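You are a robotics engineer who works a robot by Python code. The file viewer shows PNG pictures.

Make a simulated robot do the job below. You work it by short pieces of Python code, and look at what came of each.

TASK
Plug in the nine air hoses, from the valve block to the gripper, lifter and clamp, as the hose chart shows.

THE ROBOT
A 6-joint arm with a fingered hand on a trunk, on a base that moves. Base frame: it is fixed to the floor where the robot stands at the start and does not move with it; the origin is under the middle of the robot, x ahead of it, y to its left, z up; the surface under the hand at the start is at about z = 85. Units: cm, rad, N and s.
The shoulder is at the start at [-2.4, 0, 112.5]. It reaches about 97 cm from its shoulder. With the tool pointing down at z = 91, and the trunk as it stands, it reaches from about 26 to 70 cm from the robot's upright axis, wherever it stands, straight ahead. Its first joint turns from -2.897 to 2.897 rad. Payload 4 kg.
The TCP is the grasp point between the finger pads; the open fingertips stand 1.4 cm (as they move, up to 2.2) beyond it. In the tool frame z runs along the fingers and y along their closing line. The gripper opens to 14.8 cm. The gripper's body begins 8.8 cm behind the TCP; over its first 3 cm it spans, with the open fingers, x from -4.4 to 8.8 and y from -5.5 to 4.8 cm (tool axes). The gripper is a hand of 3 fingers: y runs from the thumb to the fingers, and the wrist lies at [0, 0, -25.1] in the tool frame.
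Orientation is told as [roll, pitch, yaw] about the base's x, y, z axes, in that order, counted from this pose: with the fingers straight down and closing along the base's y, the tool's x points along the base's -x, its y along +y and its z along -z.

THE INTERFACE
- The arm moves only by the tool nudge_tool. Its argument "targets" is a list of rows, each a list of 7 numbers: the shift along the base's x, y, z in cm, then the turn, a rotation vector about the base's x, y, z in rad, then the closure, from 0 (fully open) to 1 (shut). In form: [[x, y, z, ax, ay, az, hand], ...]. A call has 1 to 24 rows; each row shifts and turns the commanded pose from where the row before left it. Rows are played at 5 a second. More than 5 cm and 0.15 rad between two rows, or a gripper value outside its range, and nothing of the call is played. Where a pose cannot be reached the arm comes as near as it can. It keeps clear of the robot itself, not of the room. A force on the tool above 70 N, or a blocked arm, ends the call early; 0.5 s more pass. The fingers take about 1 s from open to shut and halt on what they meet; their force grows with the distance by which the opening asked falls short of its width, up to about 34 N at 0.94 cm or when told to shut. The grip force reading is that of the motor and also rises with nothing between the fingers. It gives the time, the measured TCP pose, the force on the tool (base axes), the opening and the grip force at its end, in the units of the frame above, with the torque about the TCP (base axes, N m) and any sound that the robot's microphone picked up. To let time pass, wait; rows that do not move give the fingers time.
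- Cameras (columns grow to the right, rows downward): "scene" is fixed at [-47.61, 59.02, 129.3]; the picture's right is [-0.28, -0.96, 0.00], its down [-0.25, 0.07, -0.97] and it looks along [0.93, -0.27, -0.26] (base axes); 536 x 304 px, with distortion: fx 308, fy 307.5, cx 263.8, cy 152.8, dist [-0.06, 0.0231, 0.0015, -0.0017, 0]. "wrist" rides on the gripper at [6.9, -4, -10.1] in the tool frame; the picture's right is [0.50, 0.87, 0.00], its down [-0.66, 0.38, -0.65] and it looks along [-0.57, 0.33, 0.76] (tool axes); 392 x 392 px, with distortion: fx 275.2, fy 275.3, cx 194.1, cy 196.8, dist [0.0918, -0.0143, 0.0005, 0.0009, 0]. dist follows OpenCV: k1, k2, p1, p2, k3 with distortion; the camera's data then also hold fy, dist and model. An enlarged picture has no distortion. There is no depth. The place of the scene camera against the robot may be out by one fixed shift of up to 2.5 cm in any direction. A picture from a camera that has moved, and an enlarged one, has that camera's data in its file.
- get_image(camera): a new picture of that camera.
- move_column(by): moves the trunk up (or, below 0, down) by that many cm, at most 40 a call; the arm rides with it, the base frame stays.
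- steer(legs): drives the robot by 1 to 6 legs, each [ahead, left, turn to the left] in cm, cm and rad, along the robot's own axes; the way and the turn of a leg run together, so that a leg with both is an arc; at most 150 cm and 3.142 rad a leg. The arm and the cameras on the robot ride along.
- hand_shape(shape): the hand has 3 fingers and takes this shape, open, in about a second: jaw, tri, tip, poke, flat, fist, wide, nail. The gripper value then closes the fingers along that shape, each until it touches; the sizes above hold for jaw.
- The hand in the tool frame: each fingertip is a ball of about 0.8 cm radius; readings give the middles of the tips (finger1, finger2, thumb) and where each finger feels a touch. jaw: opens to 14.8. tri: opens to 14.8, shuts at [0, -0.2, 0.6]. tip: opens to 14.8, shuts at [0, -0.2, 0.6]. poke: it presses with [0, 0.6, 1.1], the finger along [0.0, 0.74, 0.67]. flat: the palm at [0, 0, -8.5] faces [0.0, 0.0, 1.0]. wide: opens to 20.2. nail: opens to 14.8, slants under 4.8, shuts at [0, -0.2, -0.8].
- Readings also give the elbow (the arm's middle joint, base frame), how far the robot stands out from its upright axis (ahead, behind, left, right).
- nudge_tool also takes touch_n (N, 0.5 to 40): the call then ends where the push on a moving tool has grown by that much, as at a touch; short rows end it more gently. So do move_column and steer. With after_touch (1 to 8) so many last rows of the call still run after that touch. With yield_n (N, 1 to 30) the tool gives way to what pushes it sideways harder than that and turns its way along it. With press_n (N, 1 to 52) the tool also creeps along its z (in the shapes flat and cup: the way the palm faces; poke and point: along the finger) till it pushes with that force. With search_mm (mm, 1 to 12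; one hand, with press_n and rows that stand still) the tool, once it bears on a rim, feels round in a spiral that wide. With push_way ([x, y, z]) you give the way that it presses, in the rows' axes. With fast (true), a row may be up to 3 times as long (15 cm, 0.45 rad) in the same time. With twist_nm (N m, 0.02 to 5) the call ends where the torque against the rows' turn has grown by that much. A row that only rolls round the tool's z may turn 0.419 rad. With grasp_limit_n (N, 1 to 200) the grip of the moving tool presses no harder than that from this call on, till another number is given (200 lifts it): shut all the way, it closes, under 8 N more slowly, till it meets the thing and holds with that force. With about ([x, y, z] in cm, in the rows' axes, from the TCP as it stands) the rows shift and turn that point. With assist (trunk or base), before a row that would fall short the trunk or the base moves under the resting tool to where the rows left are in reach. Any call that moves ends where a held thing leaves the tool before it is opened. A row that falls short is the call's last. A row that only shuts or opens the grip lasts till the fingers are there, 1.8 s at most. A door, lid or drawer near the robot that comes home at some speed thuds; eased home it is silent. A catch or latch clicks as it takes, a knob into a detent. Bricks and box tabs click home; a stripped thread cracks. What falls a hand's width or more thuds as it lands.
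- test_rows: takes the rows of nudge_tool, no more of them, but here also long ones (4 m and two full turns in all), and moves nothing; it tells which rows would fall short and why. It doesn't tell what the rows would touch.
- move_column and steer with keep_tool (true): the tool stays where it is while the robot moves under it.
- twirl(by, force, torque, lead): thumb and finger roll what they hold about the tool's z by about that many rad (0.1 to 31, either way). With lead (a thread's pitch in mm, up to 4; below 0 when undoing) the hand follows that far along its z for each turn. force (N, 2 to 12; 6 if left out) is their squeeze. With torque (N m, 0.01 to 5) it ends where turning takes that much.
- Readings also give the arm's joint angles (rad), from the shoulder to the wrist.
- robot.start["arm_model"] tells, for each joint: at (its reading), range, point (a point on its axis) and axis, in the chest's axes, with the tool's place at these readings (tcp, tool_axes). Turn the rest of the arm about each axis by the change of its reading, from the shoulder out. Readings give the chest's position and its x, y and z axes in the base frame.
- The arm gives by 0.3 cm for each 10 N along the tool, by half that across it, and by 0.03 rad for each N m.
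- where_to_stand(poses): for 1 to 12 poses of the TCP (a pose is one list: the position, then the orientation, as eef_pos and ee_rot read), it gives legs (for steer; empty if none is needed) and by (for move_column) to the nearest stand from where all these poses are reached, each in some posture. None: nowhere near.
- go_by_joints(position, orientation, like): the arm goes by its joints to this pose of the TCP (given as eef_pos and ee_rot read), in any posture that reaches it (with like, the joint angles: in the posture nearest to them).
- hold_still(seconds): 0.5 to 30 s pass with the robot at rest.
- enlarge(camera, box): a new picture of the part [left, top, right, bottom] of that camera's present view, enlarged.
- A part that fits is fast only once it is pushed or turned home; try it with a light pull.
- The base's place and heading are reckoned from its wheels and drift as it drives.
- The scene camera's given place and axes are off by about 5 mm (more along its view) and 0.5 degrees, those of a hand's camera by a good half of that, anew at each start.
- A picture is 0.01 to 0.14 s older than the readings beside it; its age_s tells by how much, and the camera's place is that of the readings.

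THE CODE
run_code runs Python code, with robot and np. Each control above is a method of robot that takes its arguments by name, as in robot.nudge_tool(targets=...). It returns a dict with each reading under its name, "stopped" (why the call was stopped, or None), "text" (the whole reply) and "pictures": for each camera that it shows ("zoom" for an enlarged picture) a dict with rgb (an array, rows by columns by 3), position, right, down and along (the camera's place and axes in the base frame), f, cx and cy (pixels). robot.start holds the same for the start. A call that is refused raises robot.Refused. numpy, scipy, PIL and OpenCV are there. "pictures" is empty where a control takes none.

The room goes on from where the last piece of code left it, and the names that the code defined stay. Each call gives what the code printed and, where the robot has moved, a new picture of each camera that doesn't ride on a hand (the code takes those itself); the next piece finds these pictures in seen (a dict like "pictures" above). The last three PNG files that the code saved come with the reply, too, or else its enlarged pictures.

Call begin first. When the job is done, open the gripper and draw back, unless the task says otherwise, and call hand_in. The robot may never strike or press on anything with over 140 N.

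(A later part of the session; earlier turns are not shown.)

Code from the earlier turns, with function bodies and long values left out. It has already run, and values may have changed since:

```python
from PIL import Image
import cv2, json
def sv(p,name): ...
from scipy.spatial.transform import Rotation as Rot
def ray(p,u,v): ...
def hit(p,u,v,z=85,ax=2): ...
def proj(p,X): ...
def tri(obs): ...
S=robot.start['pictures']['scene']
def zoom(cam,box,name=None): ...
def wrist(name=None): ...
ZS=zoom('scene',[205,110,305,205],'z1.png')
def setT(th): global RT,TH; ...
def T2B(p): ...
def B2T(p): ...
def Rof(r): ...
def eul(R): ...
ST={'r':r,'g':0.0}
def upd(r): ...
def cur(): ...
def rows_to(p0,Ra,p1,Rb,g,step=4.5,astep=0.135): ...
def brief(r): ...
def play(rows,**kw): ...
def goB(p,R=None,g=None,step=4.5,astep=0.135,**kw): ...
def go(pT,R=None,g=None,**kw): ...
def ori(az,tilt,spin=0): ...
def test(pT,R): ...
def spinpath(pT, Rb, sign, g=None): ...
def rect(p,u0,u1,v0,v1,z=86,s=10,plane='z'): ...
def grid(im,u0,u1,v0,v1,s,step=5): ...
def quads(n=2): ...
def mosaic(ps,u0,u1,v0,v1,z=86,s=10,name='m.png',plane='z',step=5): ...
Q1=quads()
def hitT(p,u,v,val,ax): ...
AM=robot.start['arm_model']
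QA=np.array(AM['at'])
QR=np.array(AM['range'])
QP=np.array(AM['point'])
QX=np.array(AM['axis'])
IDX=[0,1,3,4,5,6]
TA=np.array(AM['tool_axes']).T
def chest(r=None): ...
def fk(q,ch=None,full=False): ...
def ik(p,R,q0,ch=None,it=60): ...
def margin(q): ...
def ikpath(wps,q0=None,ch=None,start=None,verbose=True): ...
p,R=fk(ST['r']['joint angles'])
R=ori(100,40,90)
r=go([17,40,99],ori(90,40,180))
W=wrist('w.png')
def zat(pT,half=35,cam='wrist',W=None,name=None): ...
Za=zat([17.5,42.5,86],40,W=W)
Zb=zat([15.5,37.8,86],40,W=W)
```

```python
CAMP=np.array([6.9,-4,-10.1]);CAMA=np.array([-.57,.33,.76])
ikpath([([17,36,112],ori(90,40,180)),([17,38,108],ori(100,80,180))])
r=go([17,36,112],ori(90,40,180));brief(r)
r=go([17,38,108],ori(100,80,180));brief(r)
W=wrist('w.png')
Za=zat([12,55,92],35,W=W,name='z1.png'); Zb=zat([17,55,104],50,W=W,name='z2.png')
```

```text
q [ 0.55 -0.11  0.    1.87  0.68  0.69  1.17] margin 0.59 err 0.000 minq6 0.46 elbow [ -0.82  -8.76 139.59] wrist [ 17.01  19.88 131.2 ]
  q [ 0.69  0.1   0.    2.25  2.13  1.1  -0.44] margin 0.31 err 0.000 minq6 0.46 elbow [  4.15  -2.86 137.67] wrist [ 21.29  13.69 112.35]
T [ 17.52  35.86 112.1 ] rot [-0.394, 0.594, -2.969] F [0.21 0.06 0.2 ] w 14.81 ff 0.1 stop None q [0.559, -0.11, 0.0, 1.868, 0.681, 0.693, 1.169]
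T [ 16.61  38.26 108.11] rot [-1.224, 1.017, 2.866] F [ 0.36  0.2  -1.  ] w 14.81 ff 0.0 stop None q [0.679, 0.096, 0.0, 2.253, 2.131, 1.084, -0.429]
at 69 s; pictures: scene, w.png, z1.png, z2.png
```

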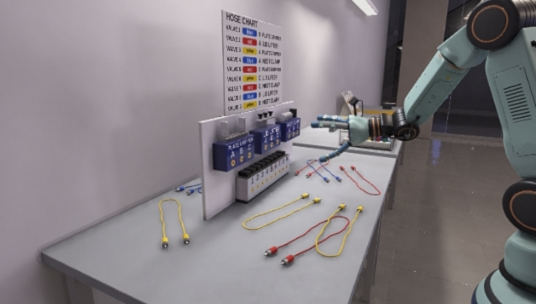

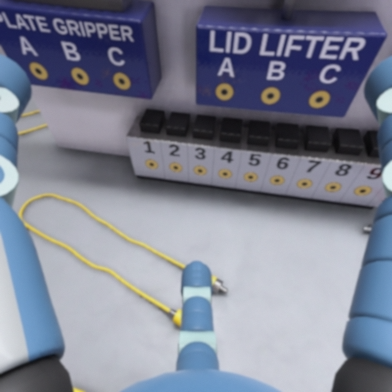

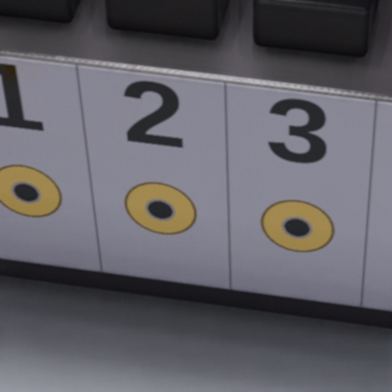

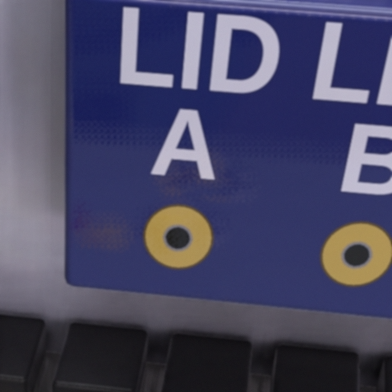

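```python
def goB(p,R=None,g=None,step=4.5,astep=0.135,settle=2,**kw):
    p0,Ra=cur()
    if R is None: R=Ra
    if g is None: g=ST['g']
    rows=rows_to(p0,Ra,p,R,g,step,astep)
    if not kw: rows+= [[0,0,0,0,0,0,g]]*settle
    return play(rows,**kw)
def rings(p,minA=40):
    im=np.asarray(p['rgb']).astype(np.float32)
    f=(im[...,0]+im[...,1])/2-im[...,2]
    s=f/(im.sum(2)/3+10)
    m=((s>0.28)&(im[...,0]>im[...,1])&(im[...,1]>0.62*im[...,0])).astype(np.uint8)
    cs,h=cv2.findContours(m,cv2.RETR_CCOMP,cv2.CHAIN_APPROX_NONE)
    out=[]
    for i,c in enumerate(cs):
        if h[0][i][3]!=-1 or h[0][i][2]==-1 or len(c)<12: continue
        x,y,w,hh=cv2.boundingRect(c)
        if x<=1 or y<=1 or x+w>=m.shape[1]-1 or y+hh>=m.shape[0]-1: continue
        A=cv2.contourArea(c)
        if A<minA: continue
        e=cv2.fitEllipse(c); Ae=np.pi*e[1][0]*e[1][1]/4
        if abs(A/Ae-1)>0.05: continue
        out.append((e[0][0],e[0][1],max(e[1])+1,min(e[1])+1))
    return out
VIEWS=[]
def view():
    r=ST['r'];ps=quads(3)
    obs=[(p,)+o for p in ps for o in rings(p)]
    VIEWS.append(dict(pose=cur(),obs=obs,ps=ps));return obs
upd(robot.hold_still(seconds=0.5));brief(ST['r'])
o=view()
for x in o: print(np.round(x[1:],1),hitT(x[0],x[1],x[2],55,1))
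```

```text
T [ 16.64  38.27 108.08] rot [-1.223, 1.017, 2.868] F [-0.09 -0.49 -0.7 ] w 14.81 ff 0.1 stop None q [0.681, 0.098, 0.0, 2.251, 2.129, 1.084, -0.429]
[341.6 222.5  53.   39. ] [  6.2   55.   102.85]
[223.3 211.1  54.9  35.6] [  1.82  55.   102.86]
[109.  200.   56.9  32.5] [ -2.55  55.   102.87]
[272.9 233.2  46.   42.1] [ 16.6   55.   102.83]
[343.5 145.8  35.3  23.2] [20.95 55.   91.55]
[275.2 136.9  34.4  23.1] [17.66 55.   91.56]
[208.6 128.3  34.   22.9] [14.39 55.   91.57]
[142.9 119.8  33.8  22.3] [11.1  55.   91.57]
[ 78.6 111.5  33.7  21.6] [ 7.82 55.   91.58]
[192.8 276.7  59.2  44.3] [ 25.38  55.   102.81]
[ 54.8 263.4  53.9  45.6] [ 20.99  55.   102.82]
[319.  183.   42.   22.5] [34.1  55.   91.52]
[244.4 173.3  40.   22.7] [30.8  55.   91.53]
[171.3 163.9  38.3  23.1] [27.52 55.   91.53]
[100.  154.7  36.7  23.2] [24.24 55.   91.54]
[ 30.  145.5  35.5  23.4] [20.95 55.   91.56]
at 69 s; pictures: scene, 116_zoom.png, 117_zoom.png, 118_zoom.png
```

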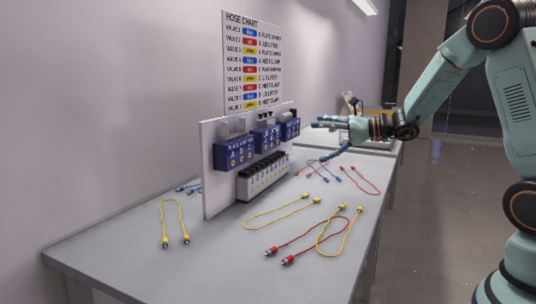

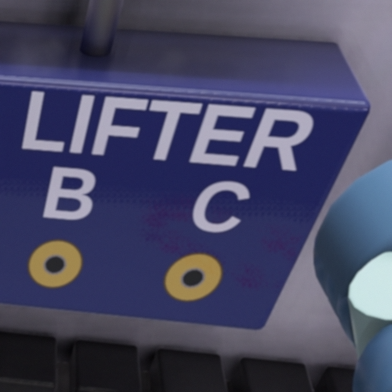

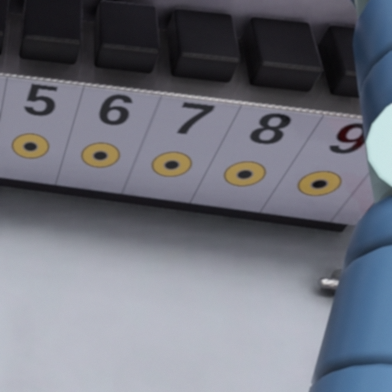

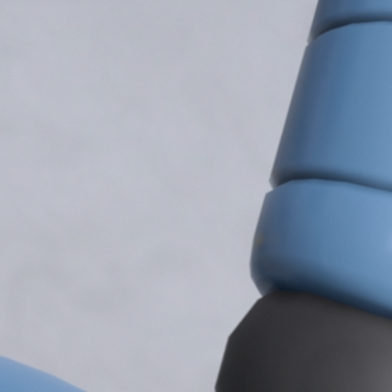

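```python
wps=[([10,42,106],ori(100,70,120)),([20,42,106],ori(110,65,100)),([28,42,106],ori(100,70,150)),([34,42,106],ori(100,75,180)),([30,42,104],ori(100,70,240)),([18,42,104],ori(105,65,260)),([10,42,104],ori(110,70,200)),([6,42,112],ori(105,70,160))]
ikpath(wps)
```

```text
q [ 0.45  0.05  0.    2.21  2.18  0.75 -1.43] margin 0.32 err 0.000 minq6 0.75 elbow [  1.73  -3.55 138.16] wrist [ 14.09  18.8  114.57]
  q [ 0.72  0.23  0.    1.9   1.62  0.99 -1.44] margin 0.32 err 0.000 minq6 0.75 elbow [  7.3    0.17 135.83] wrist [ 27.77  20.65 116.59]
  q [ 0.81  0.3   0.    1.87  1.79  0.99 -0.65] margin 0.32 err 0.000 minq6 0.75 elbow [  9.99   0.99 134.66] wrist [ 32.09  18.8  114.57]
  q [ 0.9   0.43  0.    1.74  1.81  1.11 -0.14] margin 0.32 err 0.000 minq6 0.75 elbow [ 14.29   2.32 132.14] wrist [ 38.21  18.15 112.48]
  q [0.84 0.37 0.   1.83 1.79 1.01 0.89] margin 0.32 err 0.000 minq6 0.75 elbow [ 11.88   2.03 133.41] wrist [ 34.09  18.8  112.57]
  q [0.65 0.19 0.   2.02 1.78 0.88 1.24] margin 0.32 err 0.000 minq6 0.75 elbow [  5.87  -0.25 136.33] wrist [ 23.88  20.05 114.59]
  q [0.52 0.15 0.   2.14 1.96 0.93 0.02] margin 0.32 err 0.000 minq6 0.75 elbow [  3.99  -0.69 136.83] wrist [ 18.06  19.86 112.57]
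  q [ 0.4  -0.07  0.    2.14  1.95  0.69 -0.48] margin 0.32 err 0.000 minq6 0.69 elbow [ -0.18  -7.35 139.3 ] wrist [ 12.1   19.24 120.57]
at 69 s; pictures: none, as the robot has not moved
```

```python
for pT,R in wps:
    r=go(pT,R);brief(r)
    o=view();print(len(o))
W=wrist('w.png')
```

```text
T [  9.69  42.07 106.07] rot [0.946, 0.952, -1.099] F [ 0.99 -0.03  0.1 ] w 14.81 ff 0.0 stop None q [0.443, 0.051, 0.0, 2.206, 2.173, 0.756, -1.428]
20
T [ 20.08  41.93 105.74] rot [1.023, 0.618, -0.745] F [ 0.61 -0.8  -0.2 ] w 14.81 ff 0.1 stop None q [0.721, 0.23, 0.0, 1.901, 1.623, 0.983, -1.445]
19
T [ 27.91  41.78 106.25] rot [-0.01, 1.224, -2.159] F [-0.05  0.64 -0.9 ] w 14.81 ff 0.1 stop None q [0.815, 0.297, 0.0, 1.873, 1.789, 0.99, -0.642]
14
T [ 34.06  42.04 106.13] rot [-1.08, 0.989, 2.985] F [-0.3  -0.56 -0.8 ] w 14.81 ff 0.2 stop None q [0.901, 0.436, 0.0, 1.728, 1.806, 1.112, -0.134]
12
T [ 29.94  42.15 103.75] rot [-1.225, 0.004, 2.573] F [ 0.25 -0.86 -0.1 ] w 14.81 ff 0.0 stop None q [0.836, 0.375, 0.0, 1.829, 1.792, 1.019, 0.883]
16
T [ 18.28  41.76 103.92] rot [-1.107, -0.317, 2.492] F [ 0.07 -0.07 -0.3 ] w 14.81 ff 0.0 stop None q [0.654, 0.19, 0.0, 2.019, 1.785, 0.874, 1.248]
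11
T [  9.81  42.29 104.07] rot [-1.119, 0.654, 3.031] F [ 0.7  -0.31 -0.7 ] w 14.81 ff 0.1 stop None q [0.518, 0.152, 0.0, 2.128, 1.948, 0.915, 0.03]
11
T [  5.99  42.18 112.1 ] rot [-0.469, 1.181, -2.555] F [-0.07  0.07 -0.2 ] w 14.81 ff 0.1 stop None q [0.403, -0.063, 0.0, 2.138, 1.948, 0.698, -0.466]
15
at 83 s; pictures: scene, w.png
```

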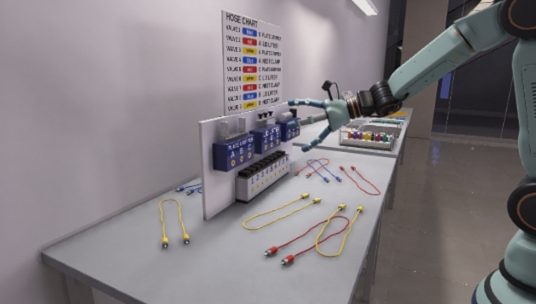

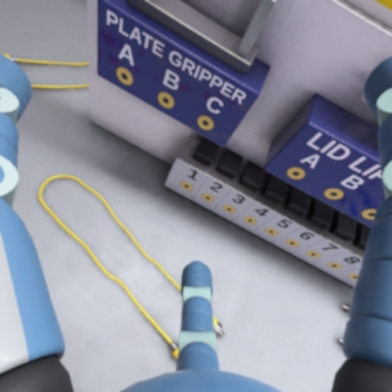

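```python
from scipy.optimize import least_squares
NAMES=['V%d'%i for i in range(1,10)]+['GA','GB','GC','LA','LB','LC','NA','NB','NC']
M0=np.array([[7.82+3.283*i,55,91.55] for i in range(9)]+[[20.99+19.15*b+4.39*k,55,102.83] for b in(-1,0,1) for k in(-1,0,1)])
OB=[]
for vi,V in enumerate(VIEWS):
    for p,u,v,a,b in V['obs']:
        X=hitT(p,u,v,55,1);d=np.linalg.norm(M0-X,axis=1);j=d.argmin()
        if d[j]<1.6: OB.append((vi,j,p,u,v))
        else: print('unmatched',vi,X)
def camR(p): return np.stack([p['right'],p['down'],p['along']],1)
def resid(x,noise=True,sig=(0.05,0.002)):
    dc=x[:3];dr=Rot.from_rotvec(x[3:6]).as_matrix();fs=1+x[6];P=x[7:61].reshape(18,3);N=x[61:].reshape(-1,6)
    res=[]
    for vi,j,p,u,v in OB:
        C=camR(p);pos=np.array(p['position'])+C@dc+N[vi,:3];C=Rot.from_rotvec(N[vi,3:]).as_matrix()@C@dr
        c=C.T@(T2B(P[j])-pos)
        res+=[(c[0]/c[2]*p['f']*fs+p['cx']-u)/0.5,(c[1]/c[2]*p['f']*fs+p['cy']-v)/0.5]
    res+=list((N[:,:3]/sig[0]).ravel())+list((N[:,3:]/sig[1]).ravel())+list(dc/0.4)+list(x[3:6]/0.008)+[x[6]/0.005]
    return np.array(res)
x0=np.r_[np.zeros(7),M0.ravel(),np.zeros(6*len(VIEWS))]
sol=least_squares(resid,x0);x=sol.x
np.set_printoptions(precision=3)
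print('cam',x[:7],'rms px',0.5*np.sqrt(np.mean(sol.fun[:2*len(OB)]**2)))
for n,P in zip(NAMES,x[7:61].reshape(18,3)): print(n,P)
print(x[61:].reshape(-1,6))
cov=np.linalg.inv(sol.jac.T@sol.jac);print(np.sqrt(np.diag(cov))[:10])
np.set_printoptions(precision=2)
```

```text
unmatched 1 [ 42.79  55.   102.69]
unmatched 1 [ 38.48  55.   102.69]
unmatched 4 [ 22.76  55.   103.05]
unmatched 4 [ 18.46  55.   103.06]
unmatched 4 [ 27.07  55.   103.03]
unmatched 4 [35.69 55.   91.86]
unmatched 4 [32.45 55.   91.88]
unmatched 4 [29.21 55.   91.9 ]
unmatched 5 [  0.07  55.   102.42]
unmatched 5 [  4.31  55.   102.4 ]
unmatched 5 [  8.55  55.   102.39]
unmatched 5 [ 18.67  55.   102.35]
unmatched 5 [ 22.95  55.   102.33]
unmatched 5 [ 27.24  55.   102.32]
unmatched 5 [35.84 55.   91.18]
unmatched 6 [ -0.81  55.   102.1 ]
unmatched 6 [  3.41  55.   102.09]
unmatched 6 [  3.41  55.   102.09]
unmatched 8 [29.35 55.   92.28]
unmatched 8 [29.36 55.   92.28]
cam [-0.488  0.546 -0.658 -0.005  0.018 -0.002  0.007] rms px 1.4955901912733973
V1 [ 7.596 54.847 91.025]
V2 [10.941 54.852 91.041]
V3 [14.295 54.845 91.042]
V4 [17.627 54.754 91.158]
V5 [20.92  54.577 91.354]
V6 [24.201 54.45  91.499]
V7 [27.416 54.338 91.633]
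V8 [30.686 54.288 91.661]
V9 [33.906 54.178 91.792]
GA [ -3.314  55.222 102.213]
GB [  1.205  55.164 102.279]
GC [  5.745  55.038 102.39 ]
LA [ 16.485  54.977 102.487]
LB [ 20.888  54.701 102.662]
LC [ 25.331  54.633 102.714]
NA [ 35.927  54.548 102.818]
NB [ 43.056  57.516 101.185]
NC [ 45.726  55.414 102.379]
[[ 0.073  0.114 -0.032  0.007  0.003  0.006]
 [ 0.129 -0.195  0.071 -0.002 -0.001 -0.011]
 [-0.133 -0.014  0.227 -0.001  0.007  0.002]
 [-0.754  0.193  0.033  0.007  0.003  0.003]
 [ 0.524  0.283 -0.408 -0.017 -0.021  0.   ]
 [ 0.495 -0.46   0.112 -0.004 -0.01  -0.016]
 [-0.343  0.321  0.094  0.012  0.007  0.01 ]
 [-0.082 -0.104  0.104  0.001  0.003 -0.002]
 [ 0.092 -0.137 -0.2   -0.005  0.002 -0.006]]
[0.044 0.135 0.164 0.001 0.002 0.002 0.002 0.073 0.203 0.103]
at 83 s; pictures: none, as the robot has not moved
```

```python
OB=[]
for vi,V in enumerate(VIEWS):
    Xs=np.array([hitT(p,u,v,55,1) for p,u,v,a,b in V['obs']])
    best=None
    for du in np.arange(-2.6,2.6,0.1):
        D=np.linalg.norm((Xs+[du,0,0])[:,None]-M0[None],axis=2);c=np.minimum(D.min(1),1.5).sum()
        if best is None or c<best[0]: best=(c,du,D)
    print(vi,round(best[1],1),best[2].min(1).max().round(2),B2T(V['obs'][0][0]['position']))
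    for k,(p,u,v,a,b) in enumerate(V['obs']):
        if best[2][k].min()<1.6: OB.append((vi,best[2][k].argmin(),p,u,v))
sol=least_squares(resid,x0);x=sol.x
np.set_printoptions(precision=3)
print('cam',x[:7],'rms px',0.5*np.sqrt(np.mean(sol.fun[:2*len(OB)]**2)))
for n,P in zip(NAMES,x[7:61].reshape(18,3)): print(n,P)
print(x[61:].reshape(-1,6))
cov=np.linalg.inv(sol.jac.T@sol.jac);print(np.sqrt(np.diag(cov))[:10])
np.set_printoptions(precision=2)
```

```text
0 0.0 0.04 [ 18.17  29.87 117.52]
1 1.4 0.37 [  4.52  32.78 113.15]
2 0.4 0.44 [ 15.67  31.29 111.32]
3 -0.6 0.47 [ 25.33  34.05 116.17]
4 -1.7 0.55 [ 35.49  34.49 116.41]
5 -2.1 0.67 [ 38.21  35.27 110.89]
6 -1.4 0.82 [ 28.07  35.62 109.35]
7 0.2 0.37 [ 14.75  36.72 114.48]
8 1.2 0.83 [  5.42  34.59 122.35]
cam [-0.268  0.016 -0.079 -0.003  0.005 -0.004 -0.002] rms px 0.11204500425086436
V1 [ 6.813 57.178 89.048]
V2 [10.417 57.171 89.066]
V3 [14.018 57.165 89.085]
V4 [17.602 57.158 89.105]
V5 [21.204 57.154 89.122]
V6 [24.805 57.147 89.138]
V7 [28.392 57.14  89.159]
V8 [31.994 57.137 89.174]
V9 [35.591 57.111 89.22 ]
GA [ -4.605  57.168 101.367]
GB [  0.183  57.164 101.389]
GC [  4.979  57.156 101.415]
LA [ 16.362  57.138 101.472]
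LB [ 21.151  57.123 101.503]
LC [ 25.942  57.119 101.527]
NA [ 37.342  57.12  101.579]
NB [ 42.151  57.124 101.593]
NC [ 47.01   57.162 101.597]
[[-0.013 -0.034  0.013 -0.     0.    -0.   ]
 [-0.003  0.002 -0.024  0.002  0.001 -0.002]
 [-0.039 -0.023  0.007 -0.002 -0.     0.   ]
 [ 0.038  0.017 -0.039  0.     0.     0.001]
 [-0.003  0.036 -0.016  0.    -0.001  0.001]
 [ 0.019 -0.028  0.013 -0.001 -0.001 -0.   ]
 [-0.072 -0.001  0.034  0.    -0.     0.002]
 [ 0.049 -0.015  0.004 -0.    -0.    -0.001]
 [ 0.024  0.046  0.009  0.001 -0.001  0.   ]]
[0.042 0.132 0.159 0.001 0.002 0.002 0.002 0.072 0.201 0.104]
at 83 s; pictures: none, as the robot has not moved
```

```python
CAL=x[:7].copy(); PORT=dict(zip(NAMES,x[7:61].reshape(18,3).copy()))
def fixcam(p):
    if p.get('fixed'): return p
    p=dict(p);C=camR(p);p['position']=np.array(p['position'])+C@CAL[:3];C=C@Rot.from_rotvec(CAL[3:6]).as_matrix()
    p['right'],p['down'],p['along']=C.T;p['f']=p['f']*(1+CAL[6])
    if 'fy' in p: p['fy']=p['fy']*(1+CAL[6])
    p['fixed']=True;return p
def zoom(cam,box,name=None):
    p=robot.enlarge(camera=cam,box=[int(b) for b in box])['pictures']['zoom']
    if name: sv(p,name)
    return fixcam(p) if cam=='wrist' else p
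def wrist(name=None):
    p=robot.get_image(camera='wrist')['pictures']['wrist']
    if name: sv(p,name)
    return fixcam(p)
ims=[]
for vi in [0,1,2,7]:
    ps=[fixcam(p) for p in VIEWS[vi]['ps']]
    ims.append(np.array(mosaic(ps,12,22,35,46,z=84,s=35,name=None,step=1)))
ims.append(np.array(mosaic([fixcam(p) for p in Q1],12,22,35,46,z=84,s=35,name=None,step=1)))
Image.fromarray(np.hstack(ims)).save('m1.png')
for vi in [0,1,2,7]: print(B2T(VIEWS[vi]['ps'][0]['position']))
```

```text
[ 18.17  29.87 117.52]
[  4.52  32.78 113.15]
[ 15.67  31.29 111.32]
[ 14.75  36.72 114.48]
at 83 s; pictures: m1.png
```

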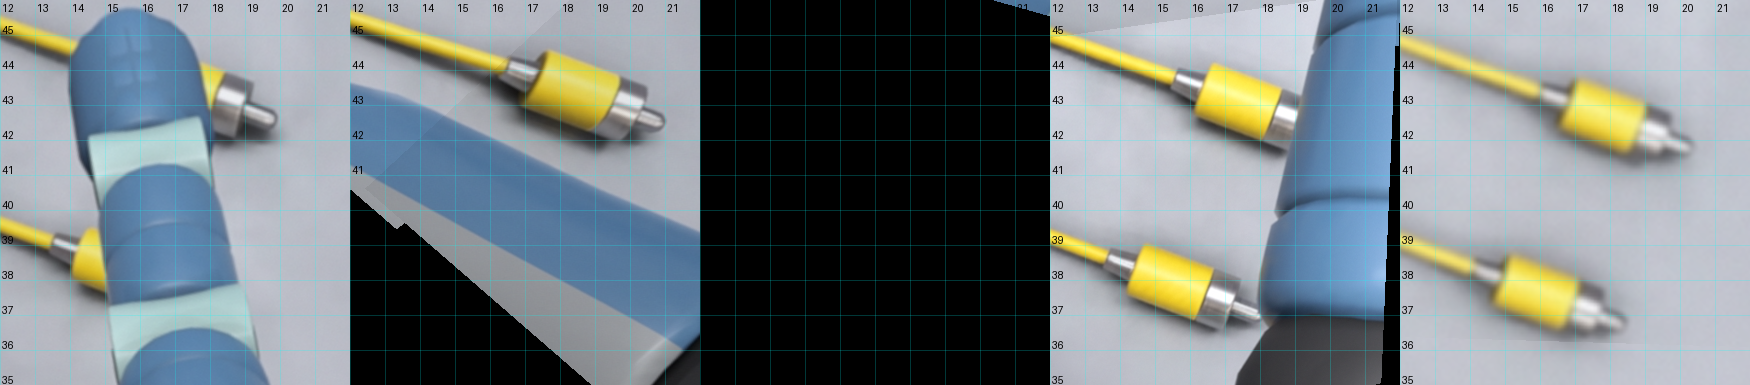

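```python
r=go([5,36,125],ori(100,60,120));brief(r)
r=go([-12,36,128],ori(90,50,90));brief(r)
Z=zoom('scene',[215,5,290,120])
Za=zoom('scene',[218,5,290,65]);Zb=zoom('scene',[218,58,290,120])
mosaic([Z,Za,Zb],0,46,112,149,z=64.3,s=18,name='m1.png',plane='v',step=100)
ikpath([([-22,62,128],ori(95,50,90))])
```

```text
T [  5.27  35.89 124.97] rot [0.717, 0.846, -1.287] F [ 0.07 -0.07 -0.4 ] w 14.81 ff 0.1 stop None q [0.403, -0.365, 0.0, 1.941, 0.99, 0.635, -0.077]
T [-12.45  35.89 128.27] rot [0.808, 0.398, -1.111] F [ 0.23  0.63 -0.3 ] w 14.81 ff 0.1 stop None q [-0.456, -0.279, 0.0, 1.669, -0.569, 0.82, 1.178]
  q [-0.37  0.61  0.    0.39 -0.28  1.11  0.78] margin 0.36 err 0.069 minq6 0.81 elbow [ -9.71  12.24 126.27] wrist [-19.73  41.11 142.86]
at 87 s; pictures: scene, m1.png
```

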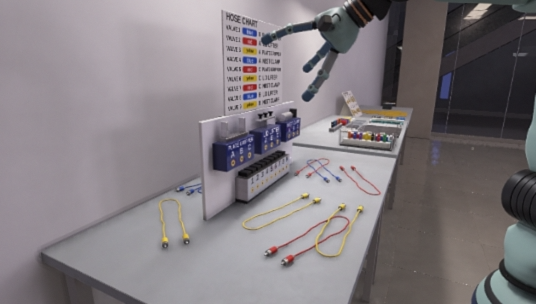

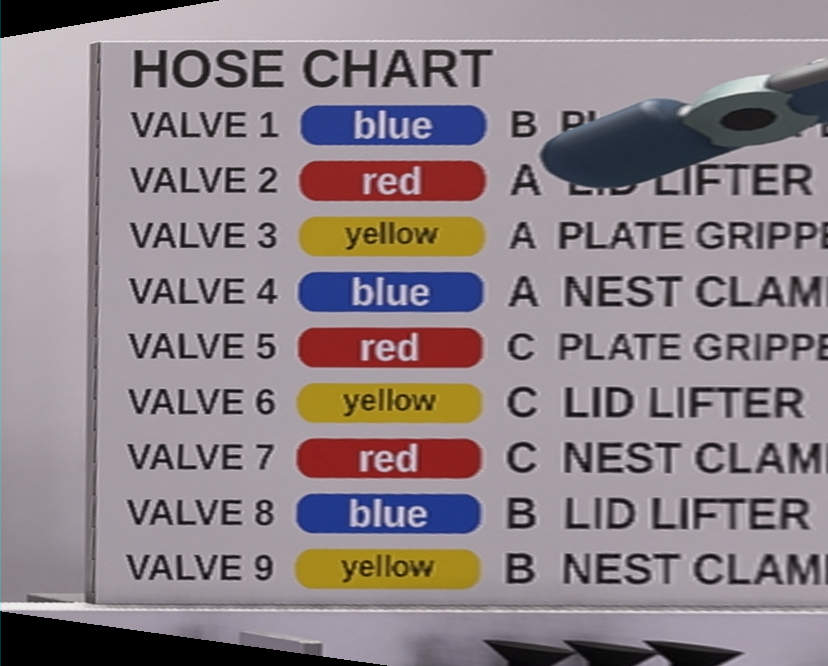

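```python
CHART={1:('blue','GB'),2:('red','LA'),3:('yellow','GA'),4:('blue','NA'),5:('red','GC'),6:('yellow','LC'),7:('red','NC'),8:('blue','LB'),9:('yellow','NB')}
px=dict(GA=(197,170),GB=(225,157),GC=(250,145),LA=(302,120),LB=(321,111),LC=(339,103),NA=(377,85),NB=(391,78),NC=(404,72),V1=(260,257),V2=(276,245),V3=(292,234),V4=(306,224),V5=(320,215),V6=(333,206),V7=(346,198),V8=(358,190),V9=(369,183))
def rs(y):
    C=camR(ZS)@Rot.from_rotvec(y[3:]).as_matrix();pos=np.array(ZS['position'])+y[:3];o=[]
    for k,(u,v) in px.items():
        c=C.T@(T2B(PORT[k])-pos);o+=[(c[0]/c[2]*ZS['f']+ZS['cx']-u)/0.6,(c[1]/c[2]*ZS['f']+ZS['cy']-v)/0.6]
    return np.r_[o,y[:3]/2,y[3:]/0.009]
s2=least_squares(rs,np.zeros(6));SC=s2.x;print(SC,np.sqrt(np.mean(s2.fun[:36]**2))*0.6)
def fixs(p):
    if p.get('fixed'): return p
    p=dict(p);C=camR(p)@Rot.from_rotvec(SC[3:]).as_matrix();p['position']=np.array(p['position'])+SC[:3]
    p['right'],p['down'],p['along']=C.T;p['fixed']=True;return p
S=fixs(S)
def zoom(cam,box,name=None):
    p=robot.enlarge(camera=cam,box=[int(b) for b in box])['pictures']['zoom']
    if name: sv(p,name)
    return fixcam(p) if cam=='wrist' else fixs(p)
Z=zoom('scene',[165,172,215,202],'z1.png');Z2=zoom('scene',[120,160,260,260])
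mosaic([S,Z2,Z],-45,35,50,100,z=86,s=12,name='m1.png')
```

```text
[-1.4   0.95 -2.53  0.01 -0.01 -0.01] 0.3405030873703032
at 87 s; pictures: z1.png, m1.png
```

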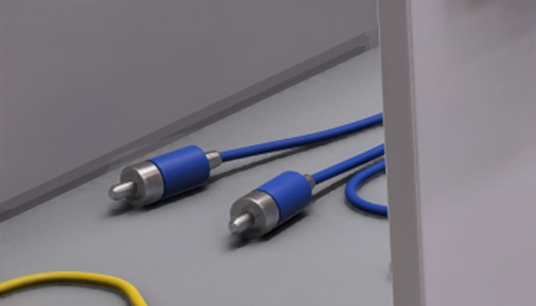

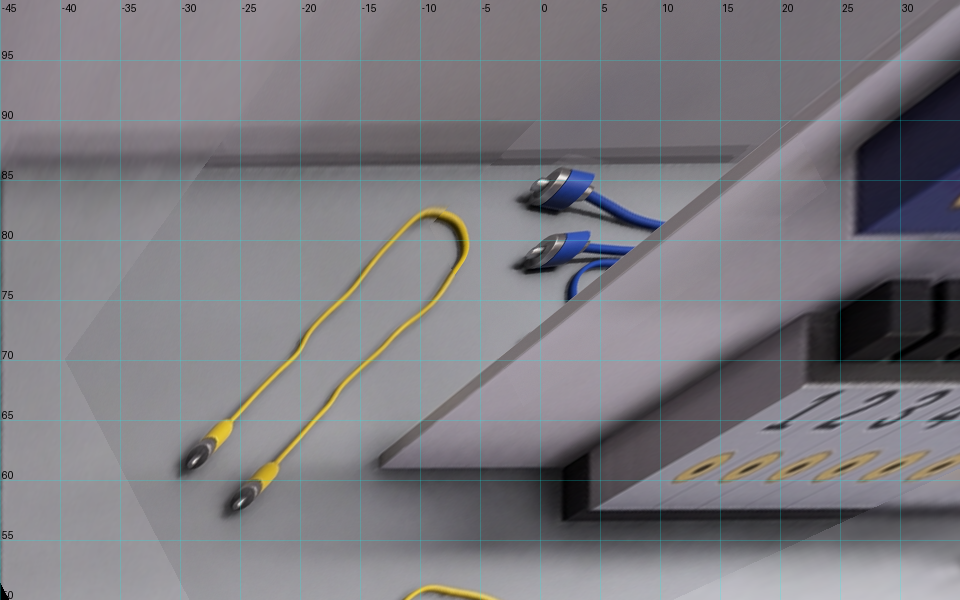

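```python
r=go([0,34,110],ori(30,50,120));brief(r)
for k in range(3):
    r=go([0,34,110],ori(30,50,120));print(B2T(r['eef_pos']),Rot.from_matrix(Rof(r)@ori(30,50,120).T).as_rotvec()*1000)
for d in [[0,0,0],[1,0,0],[0,0,0],[-1,0,0],[0,0,-1],[0,0,0],[0,0,1],[0.2,0,0],[0.2,0,0],[-0.4,0,0]]:
    r=play([list(T2B(d))+[0,0,0,0]]);print(d,B2T(r['eef_pos']),r['t'])
```

```text
T [  0.17  33.96 109.62] rot [0.541, 0.724, -2.628] F [ 0.21 -0.08 -0.1 ] w 14.81 ff 0.1 stop None q [-0.415, 0.005, 0.0, 1.878, -1.04, 1.215, 2.958]
[  0.11  33.99 110.14] [-0.58  0.1   2.26]
[ -0.04  34.12 109.93] [-3.03 -0.11 -2.73]
[  0.07  33.89 110.08] [ 6.89 -2.64 -0.09]
[0, 0, 0] [  0.07  33.88 110.1 ] 91.9
[1, 0, 0] [  1.09  33.8  110.1 ] 92.5
[0, 0, 0] [  0.94  33.92 110.07] 92.7
[-1, 0, 0] [  0.06  33.79 110.18] 93.3
[0, 0, -1] [ -0.02  33.92 109.09] 94.0
[0, 0, 0] [ -0.02  33.92 109.08] 94.2
[0, 0, 1] [  0.09  33.9  110.02] 94.8
[0.2, 0, 0] [  0.29  33.92 109.98] 95.4
[0.2, 0, 0] [  0.41  33.99 110.06] 95.9
[-0.4, 0, 0] [  0.13  33.99 109.98] 96.4
at 96 s; pictures: scene
```

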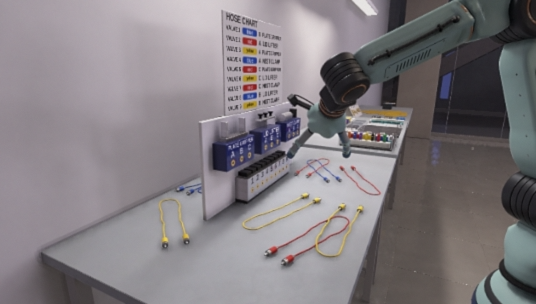

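```python
from scipy.optimize import minimize
ZT=85.33
def rerr(R): return np.linalg.norm(Rot.from_matrix(cur()[1]@R.T).as_rotvec())
def goto(pT,R=None,g=None,tol=0.12,n=2,**kw):
    if R is None: R=cur()[1]
    r=go(pT,R,g,**kw)
    for k in range(n):
        if r['stopped']: break
        e=np.linalg.norm(B2T(cur()[0])-pT)
        if e>1.5 or rerr(R)>0.06: print('SHORT',e,rerr(R)); break
        if e<tol and rerr(R)<0.012: break
        r=go(pT,R,g,settle=1)
    return r
def cmask(p,col):
    im=np.asarray(p['rgb']).astype(np.float32)+4;R,G,B=im[...,0],im[...,1],im[...,2]
    if col=='yellow': s=(np.minimum(R,G*1.15)-B)/(R+1)/0.45-0.1
    elif col=='red': s=(R-np.maximum(G,B))/(R+1)/0.45-0.1
    else: s=((B-np.maximum(G,R))/(B+1)-0.12)/0.3
    return np.clip(s,0,1)
# plug model along its axis, origin at the back face of the coloured body
PL=dict(R=0.75,body=1.95,front=2.72,tip=3.67,rel=-0.72)
def circ(P,d,s,r,n=28):
    a=np.cross(d,[0,0,1.]);a/=np.linalg.norm(a);b=np.cross(d,a);t=np.linspace(0,2*np.pi,n,endpoint=False)
    return P+d*s+r*(np.cos(t)[:,None]*a+np.sin(t)[:,None]*b)
def pj(p,XT):
    X=np.atleast_2d(XT)@RT.T-p['position'];z=X@p['along']
    if p.get('dist') is not None: return proj(p,np.atleast_2d(XT)@RT.T)
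    return np.stack([X@p['right']/z*p['f']+p['cx'],X@p['down']/z*p['f']+p['cy']],1)
def parts(): return [((PL['rel'],0.29),(0,0.42),0),((0,PL['R']),(PL['body'],PL['R']),1),((PL['body'],PL['R']),(PL['front'],PL['R']),0),((PL['front'],0.25),(PL['tip']-0.12,0.25),0)]
def render(p,P,d,hose=0.9):
    h,w=p['rgb'].shape[:2];im=np.zeros((h,w),np.uint8)
    pa=[((PL['rel']-hose,0.19),(PL['rel'],0.19),1)]+parts()
    c=B2T(p['position']);sc=(c-P)@d
    pa=sorted(pa,key=lambda q:-(0 if q[0][0]<=sc<=q[1][0] else min(abs(q[0][0]-sc),abs(q[1][0]-sc))))
    for a,b,val in pa:
        q=pj(p,np.vstack([circ(P,d,*a),circ(P,d,*b)]))
        if np.abs(q).max()>1e4: continue
        cv2.fillConvexPoly(im,cv2.convexHull(np.round(q*16).astype(np.int32)),255*val,cv2.LINE_AA,4)
    return im.astype(np.float32)/255
def dvec(az,el=0):
    a=np.radians(az);e=np.radians(el);return np.array([np.cos(a)*np.cos(e),np.sin(a)*np.cos(e),np.sin(e)])
def overlay(p,P,d,name=None,sc=2,extra=()):
    im=cv2.resize(np.asarray(p['rgb']).astype(np.uint8),None,fx=sc,fy=sc,interpolation=cv2.INTER_CUBIC)
    f=lambda X:np.round(((pj(p,X)+0.5)*sc-0.5)*16).astype(np.int32)
    if P is not None:
        for a,b,val in parts():
            cv2.polylines(im,[cv2.convexHull(f(np.vstack([circ(P,d,*a),circ(P,d,*b)])))],True,(0,255,0),1,cv2.LINE_AA,4)
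        cv2.circle(im,tuple(int(k) for k in f(P+d*PL['tip'])[0]),32,(255,0,255),-1,cv2.LINE_AA,4)
    for X in extra: cv2.circle(im,tuple(int(k) for k in f(np.array(X))[0]),40,(0,255,255),-1,cv2.LINE_AA,4)
    if name: Image.fromarray(im).save(name)
    return im
def blobs(ps,col,u0,u1,v0,v1,z=None,s=12):
    z=z or ZT+0.75;out=None
    for p in ps:
        im,m=rect(p,u0,u1,v0,v1,z,s)
        if out is None: out=np.zeros_like(im)
        out[m]=im[m]
    m=(cmask(dict(rgb=out),col)>0.7).astype(np.uint8)
    k=int(1.0*s)|1;m=cv2.morphologyEx(m,cv2.MORPH_OPEN,cv2.getStructuringElement(cv2.MORPH_ELLIPSE,(k,k)))
    n,lab,st,ce=cv2.connectedComponentsWithStats(m)
    return [(round(u0+(ce[i][0]+.5)/s,2),round(v1-(ce[i][1]+.5)/s,2)) for i in range(1,n) if 1.5<st[i][4]/s/s<5.5]
def fitplug(p,col,c,az0=None,z=None):
    z=z or ZT+0.75;M=cmask(p,col);c=np.array([c[0],c[1],z])
    def cost(y):
        d=dvec(y[2]*20);r=render(p,np.array([y[0],y[1],z])-d*PL['body']/2,d);return float((r*(1-2*M)).sum())
    azs=np.arange(0,360,10) if az0 is None else az0+np.arange(-30,31,10)
    cs=sorted((cost([c[0],c[1],a/20]),a) for a in azs)
    starts=[cs[0][1]]+([cs[0][1]+180] if az0 is None else [])
    res=[]
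    for a in starts:
        y0=np.array([c[0],c[1],a/20]);res.append(minimize(cost,y0,method='Nelder-Mead',options=dict(initial_simplex=np.vstack([y0,y0+0.25*np.eye(3)]),xatol=0.01,fatol=1)))
    res.sort(key=lambda s:s.fun);y=res[0].x;az=(y[2]*20+180)%360-180;d=dvec(az);P=np.array([y[0],y[1],z])-d*PL['body']/2
    return P,az,-res[0].fun/render(p,P,d).sum()
def look(col,c,az0=None,name='o.png',z=None):
    W=wrist();z=z or ZT+0.75
    X=np.array([c[0],c[1],z]);dist=np.linalg.norm(B2T(W['position'])-X);half=max(33,275*4.0/dist)
    Z=zat(X,half,W=W)
    b=blobs([Z],col,c[0]-5,c[0]+5,c[1]-5,c[1]+5,z)
    if b: c=min(b,key=lambda q:np.hypot(q[0]-c[0],q[1]-c[1]))
    else: print('no blob')
    P,az,q=fitplug(Z,col,c,az0,z);im=overlay(Z,P,dvec(az),name,sc=1 if name is None else 2);ST['ov']=im
    print('plug',col,P,'az %.1f q %.2f'%(az,q));return P,az
ikpath([([15,34,110],ori(80,40,150)),([37,38,102],ori(90,40,170))])
r=go([15,34,110],ori(80,40,150));r=goto([37,38,102],ori(90,40,170));brief(r)
Q=quads();mosaic(Q,15,65,20,60,z=86,s=14,name='m1.png')
bl=blobs(Q,'blue',15,65,20,60);print(bl)
P,az=look('blue',(37,41))
```

```text
q [ 0.44 -0.19  0.    2.02  0.47  0.5   1.01] margin 0.12 err 0.000 minq6 0.44 elbow [ -2.14 -11.65 139.98] wrist [ 12.21  18.13 129.21]
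  q [0.85 0.35 0.   1.57 0.95 0.79 0.52] margin 0.12 err 0.000 minq6 0.44 elbow [ 11.73   1.55 133.73] wrist [ 37.    21.88 121.2 ]
T [ 37.1   37.92 101.93] rot [-0.281, 0.648, -2.762] F [ 0.39 -1.    0.  ] w 14.81 ff 0.1 stop None q [0.857, 0.356, 0.0, 1.574, 0.958, 0.796, 0.513]
[(np.float64(36.97), np.float64(40.63)), (np.float64(39.95), np.float64(36.59))]
plug blue [37.67 41.18 86.08] az -141.8 q 0.85
at 101 s; pictures: scene, m1.png, o.png
```

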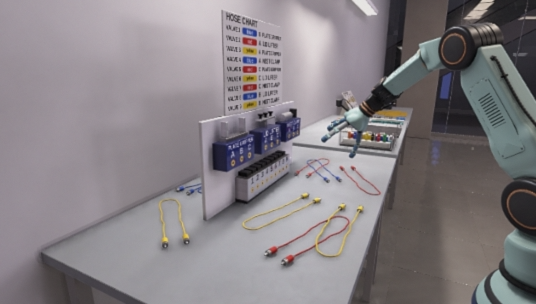

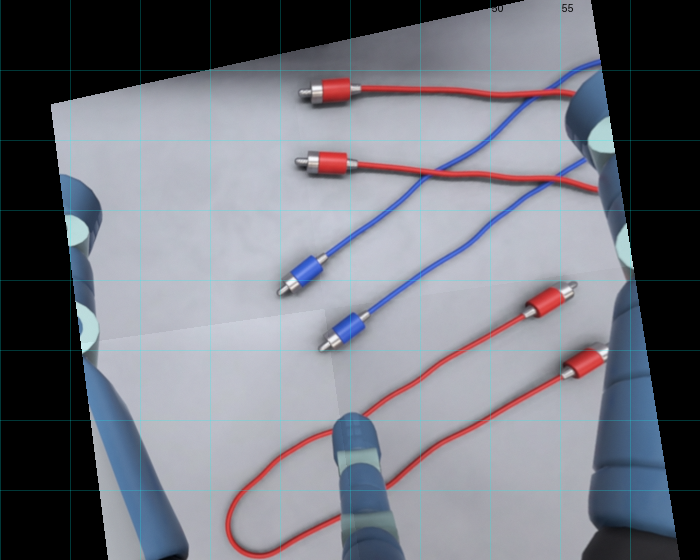

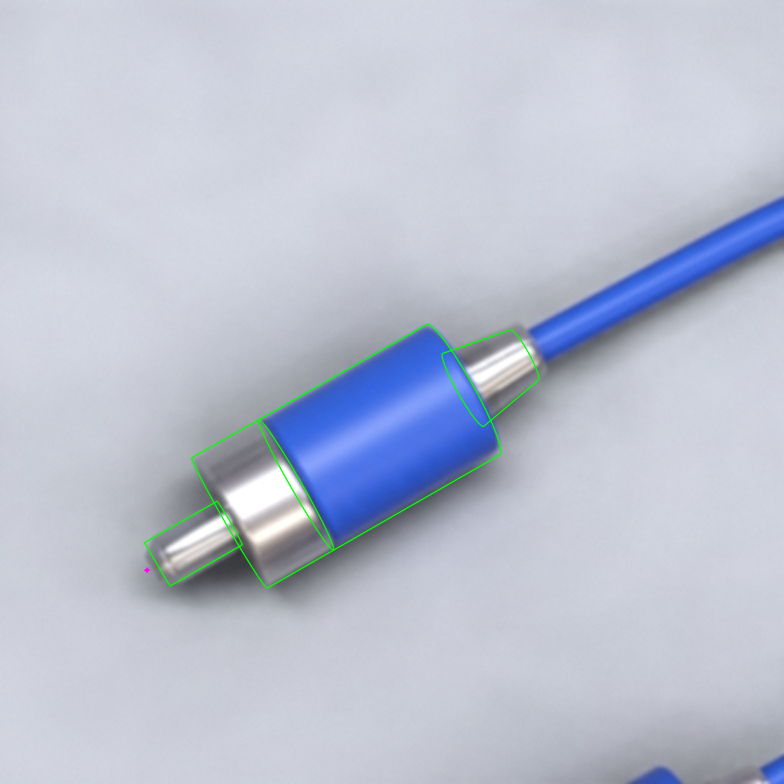

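```python
PL['rel']=-0.78
def gw(w): return float(np.clip(1-w/14.8,0,1))
def tipsT(r=None):
    r=r or ST['r'];return (np.array(r['eef_pos'])+np.array(r['fingertips'])@Rof(r).T)@RT
def planA(P,az,cpref):
    c=az+30+60*np.round((cpref-az-30)/60)
    lone=[f for f in (c+60,c-60,c+180) if abs(np.cos(np.radians(f-az)))<0.1][0]
    X=P+dvec(az)*1.36-dvec(lone)*0.45;X[2]=ZT+0.8+0.58
    return X,c
X,c=planA(P,az,188);print(X,c)
upd(robot.hand_shape(shape='tri'));ST['g']=0
ikpath([(X+[0,0,10],ori(c,0,180)),(X,ori(c,0,180))])
r=go(X+[0,0,10],ori(c,0,180),g=gw(4.4));brief(r)
r=goto(X+[0,0,1.5],ori(c,0,180));brief(r);print(tipsT())
W=wrist('w.png')
r=go(X+[0,0,-0.6],ori(c,0,180),step=0.2,touch_n=2.5);brief(r);print(tipsT());print(r['text'])
W=wrist('w2.png')
```

```text
[36.88 39.99 86.71] 188.16410740397384
  q [ 0.64  0.78  0.    0.76  0.11  1.46 -0.26] margin 0.55 err 0.000 minq6 0.85 elbow [ 16.5   11.82 121.88] wrist [ 36.88  39.99 121.78]
  q [ 0.63  0.83  0.    0.94  0.12  1.22 -0.27] margin 0.55 err 0.000 minq6 0.85 elbow [ 16.83  12.82 120.06] wrist [ 36.88  39.99 111.78]
T [37.09 40.03 96.71] rot [0.003, 0.004, -1.132] F [ 0.07 -0.07  0.9 ] w 4.38 ff 0.0 stop None q [0.646, 0.778, 0.0, 0.747, 0.117, 1.463, -0.262]
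T [36.72 40.05 88.32] rot [0.001, 0.003, -1.132] F [-0.28  0.15  0.3 ] w 4.38 ff 0.0 stop None q [0.628, 0.815, 0.0, 0.92, 0.12, 1.253, -0.269]
[[34.86 42.38 87.77]
 [39.67 40.46 87.71]
 [35.59 37.26 87.69]]
STOPPED stopped in row 12: the force on the tool changed by as much as was asked; the commanded pose now lies on the row's line, as far along as the tool got
T [37.16 40.06 86.6 ] rot [0.001, 0.003, -1.132] F [-0.71  0.02  0.9 ] w 4.47 ff 0.2 stop stopped in row 12: the force on the tool changed by as much as was asked; the commanded pose now lies on the row's line, as far along as the tool got q [0.63, 0.843, 0.0, 0.918, 0.12, 1.23, -0.272]
[[35.31 42.39 86.05]
 [40.12 40.47 85.99]
 [36.03 37.27 85.97]]
t: 110.1
eef_pos: [54.5, 3.95, 86.6]
ee_rot: [0.001, 0.003, -1.132]
force: [-0.5, 0.5, 0.9]
moment: [0.01, -0.03, 0.03]
gripper_width: 4.47
finger_force: 0.2
shape: tri
fingertips: [[2.59, 1.47, 0.56], [-2.59, 1.48, 0.6], [0.01, -3.01, 0.63]]
touch: [-, [-2.65, 1.2, 1.38], -]
joint angles: [0.63, 0.843, 0.0, 0.918, 0.12, 1.23, -0.272]
elbow: [21.12, -2.15, 119.66]
joints allow a turn about the tool's z of: [3.142, -2.618]
trunk travel left (down, up): [-17.5, 14.2]
robot x, y, heading: [-8.56, -8.23, 0.828]
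stands out: [57.6, 31.3, 34.2, 45.2]
chest position: [-13.07, -13.14, 103.13]
chest axes: [[0.6643, 0.7236, -0.1874], [-0.7366, 0.6763, -0.0001], [0.1267, 0.1381, 0.9823]]
stopped in row 12: the force on the tool changed by as much as was asked; the commanded pose now lies on the row's line, as far along as the tool got
at 110 s; pictures: scene, w.png, w2.png
```

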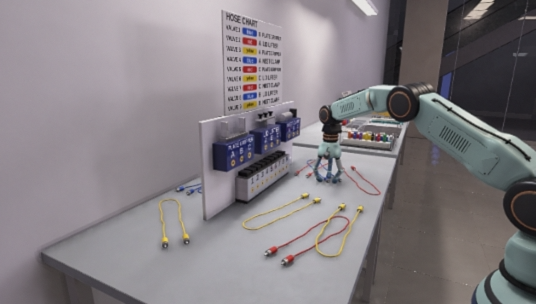

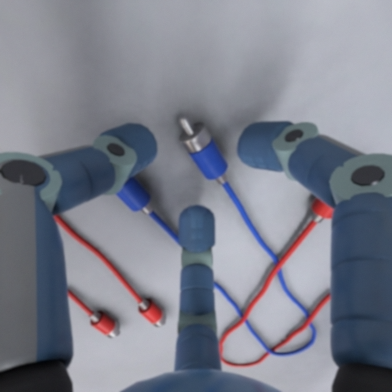

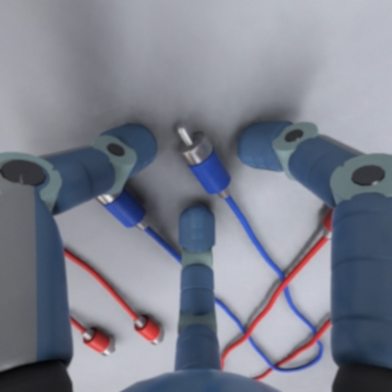

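```python
ZT=85.25
def mv(d,g=None,n=1,**kw):
    g=ST['g'] if g is None else g
    return play([list(T2B(d)/n)+[0,0,0,g]]*n,**kw)
def st(r=None):
    r=r or ST['r'];print('T',B2T(r['eef_pos']),'F',B2T(r.get('mean force',r['force'])),'w',r['gripper_width'],'ff',r['finger_force'],'tips',r['fingertips'],'touch',r.get('touch'),'|',r['stopped'], [l for l in r['text'].split('\n') if 'sound' in l.lower() or 'heard' in l.lower() or 'click' in l.lower()])
mv([-0.2,0,0.12]);st()
r=play([[0,0,0,0,0,0,1.0]]*3,grasp_limit_n=12);st()
Z=zoom('wrist',[110,90,290,270],'z1.png')
r=mv([0,0,3],n=4);st()
Z=zoom('wrist',[110,90,290,270],'z2.png')
Z=zat(B2T(cur()[0]),30,'scene',name='z3.png')
```

```text
T [37.13 39.92 86.65] F [1.15 0.38 0.1 ] w 4.44 ff 0.1 tips [[2.59, 1.47, 0.56], [-2.59, 1.48, 0.6], [0.01, -3.01, 0.63]] touch None | None []
T [37.14 39.92 86.64] F [0.31 0.12 0.12] w 1.88 ff 12.3 tips [[1.52, 0.84, 0.55], [-1.21, 0.47, 0.38], [0.02, -1.16, 0.36]] touch [[1.24, 0.5, 0.61], [-0.64, 0.37, 0.55], [0.46, -0.75, 0.46]] | None []
T [36.95 40.04 89.68] F [ 0.02  0.57 -0.3 ] w 1.75 ff 11.8 tips [[0.69, 0.43, 0.18], [-0.52, 0.72, 0.21], [-0.03, -1.06, 0.36]] touch None | None []
at 115 s; pictures: scene, z1.png, z2.png, z3.png
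```

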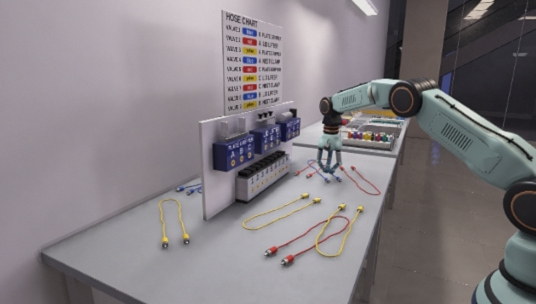

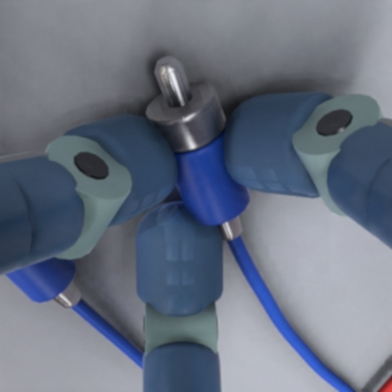

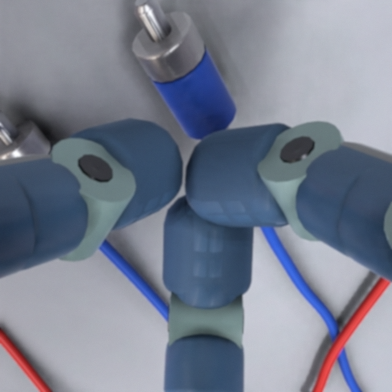

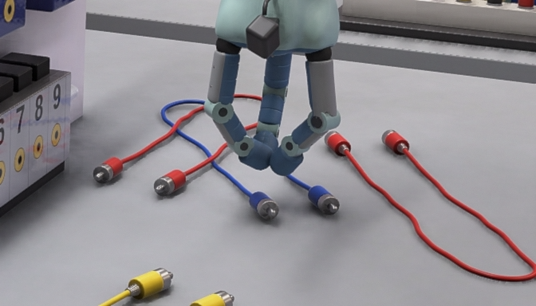

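```python
r=mv([0,0,3],g=gw(8),n=3);st()
P,az=look('blue',(37,40.5))
r=upd(robot.hand_shape(shape='nail'));ST['g']=0;print(r['text'])
r=mv([0,0,0],g=gw(3),n=6);st()
Z=zat(B2T(cur()[0])+[0,0,3],30,'scene',name='z3.png')
Z=zoom('wrist',[90,90,310,310],'z2.png')
```

```text
T [36.96 39.74 92.61] F [ 0.93  0.32 -0.1 ] w 7.93 ff 0.0 tips [[4.14, 2.45, 0.59], [-4.09, 2.34, 0.61], [0.02, -4.82, 0.59]] touch None | None []
plug blue [36.77 40.57 86.  ] az -146.1 q 0.87
t: 117.1
eef_pos: [54.11, 3.89, 92.63]
ee_rot: [0.001, 0.003, -1.132]
force: [-0.1, -0.5, -0.2]
moment: [-0.05, 0.02, 0.01]
gripper_width: 14.26
finger_force: 0.0
shape: nail
fingertips: [[7.13, 4.09, 0.57], [-7.17, 4.11, 0.65], [0.0, -8.19, 0.62]]
joint angles: [0.639, 0.782, 0.0, 0.862, 0.119, 1.347, -0.267]
elbow: [20.27, -2.52, 121.69]
trunk travel left (down, up): [-17.5, 14.2]
robot x, y, heading: [-8.56, -8.23, 0.828]
stands out: [59.0, 31.3, 34.2, 47.0]
chest position: [-13.07, -13.13, 103.14]
chest axes: [[0.6643, 0.7236, -0.1874], [-0.7366, 0.6763, 0.0], [0.1268, 0.1381, 0.9823]]
T [36.92 39.75 92.62] F [ 0.03 -0.08 -0.02] w 3.05 ff 0.0 tips [[1.9, 1.14, -0.82], [-1.99, 1.25, -0.83], [-0.01, -2.31, -0.85]] touch None | None []
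at 120 s; pictures: scene, o.png, z3.png, z2.png
```

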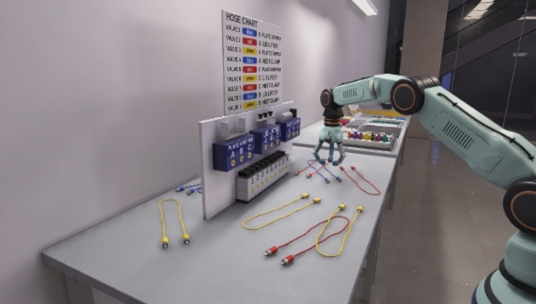

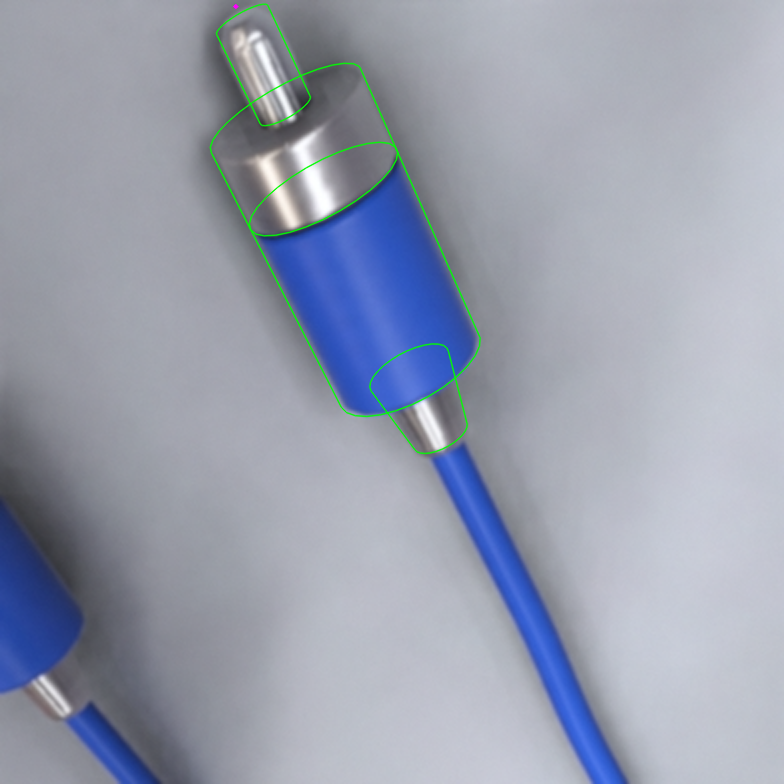

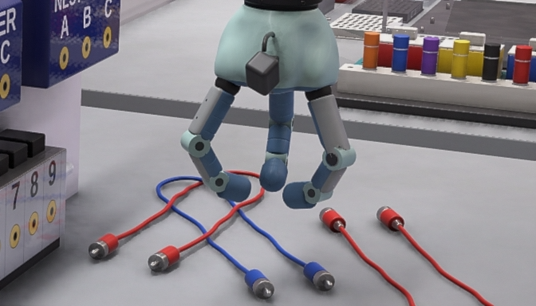

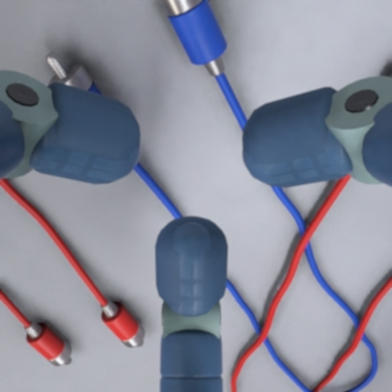

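```python
def planB(P,az,th,spin,s=0.6,rev=False,r=1.7):
    X=P+dvec(az)*s;X[2]=ZT+0.8
    a=az+180 if rev else az
    f=dvec(a);t=np.radians(th);up=np.array([0,0,1.])
    zt=np.sin(t)*f-np.cos(t)*up;ef=np.cos(t)*f+np.sin(t)*up
    return X-0.58*zt+0.5*r*ef, ori(a,th,spin)
upd(robot.hand_shape(shape='tri'));ST['g']=0
X,R=planB(P,az,55,120,s=2.0,rev=True);print(X)
ikpath([(X+[0,0,10],ori(100,20,180)),(X+[0,0,6],R),(X,R)])
```

```text
[35.12 39.46 87.08]
  q [0.73 0.52 0.   1.28 0.46 1.02 1.01] margin 0.66 err 0.000 minq6 1.02 elbow [ 13.81   6.33 129.56] wrist [ 36.62  31.01 120.64]
  q [ 0.43  0.39  0.    1.92 -1.98  0.44  3.48] margin -0.48 err 0.000 minq6 0.21 elbow [  6.53   6.49 132.22] wrist [ 18.08  28.   107.46]
  q [ 0.42  0.51  0.    1.93 -2.19  0.51  3.72] margin -0.72 err 0.000 minq6 0.21 elbow [  7.94   9.64 129.18] wrist [ 18.08  28.   101.46]
at 121 s; pictures: scene
```

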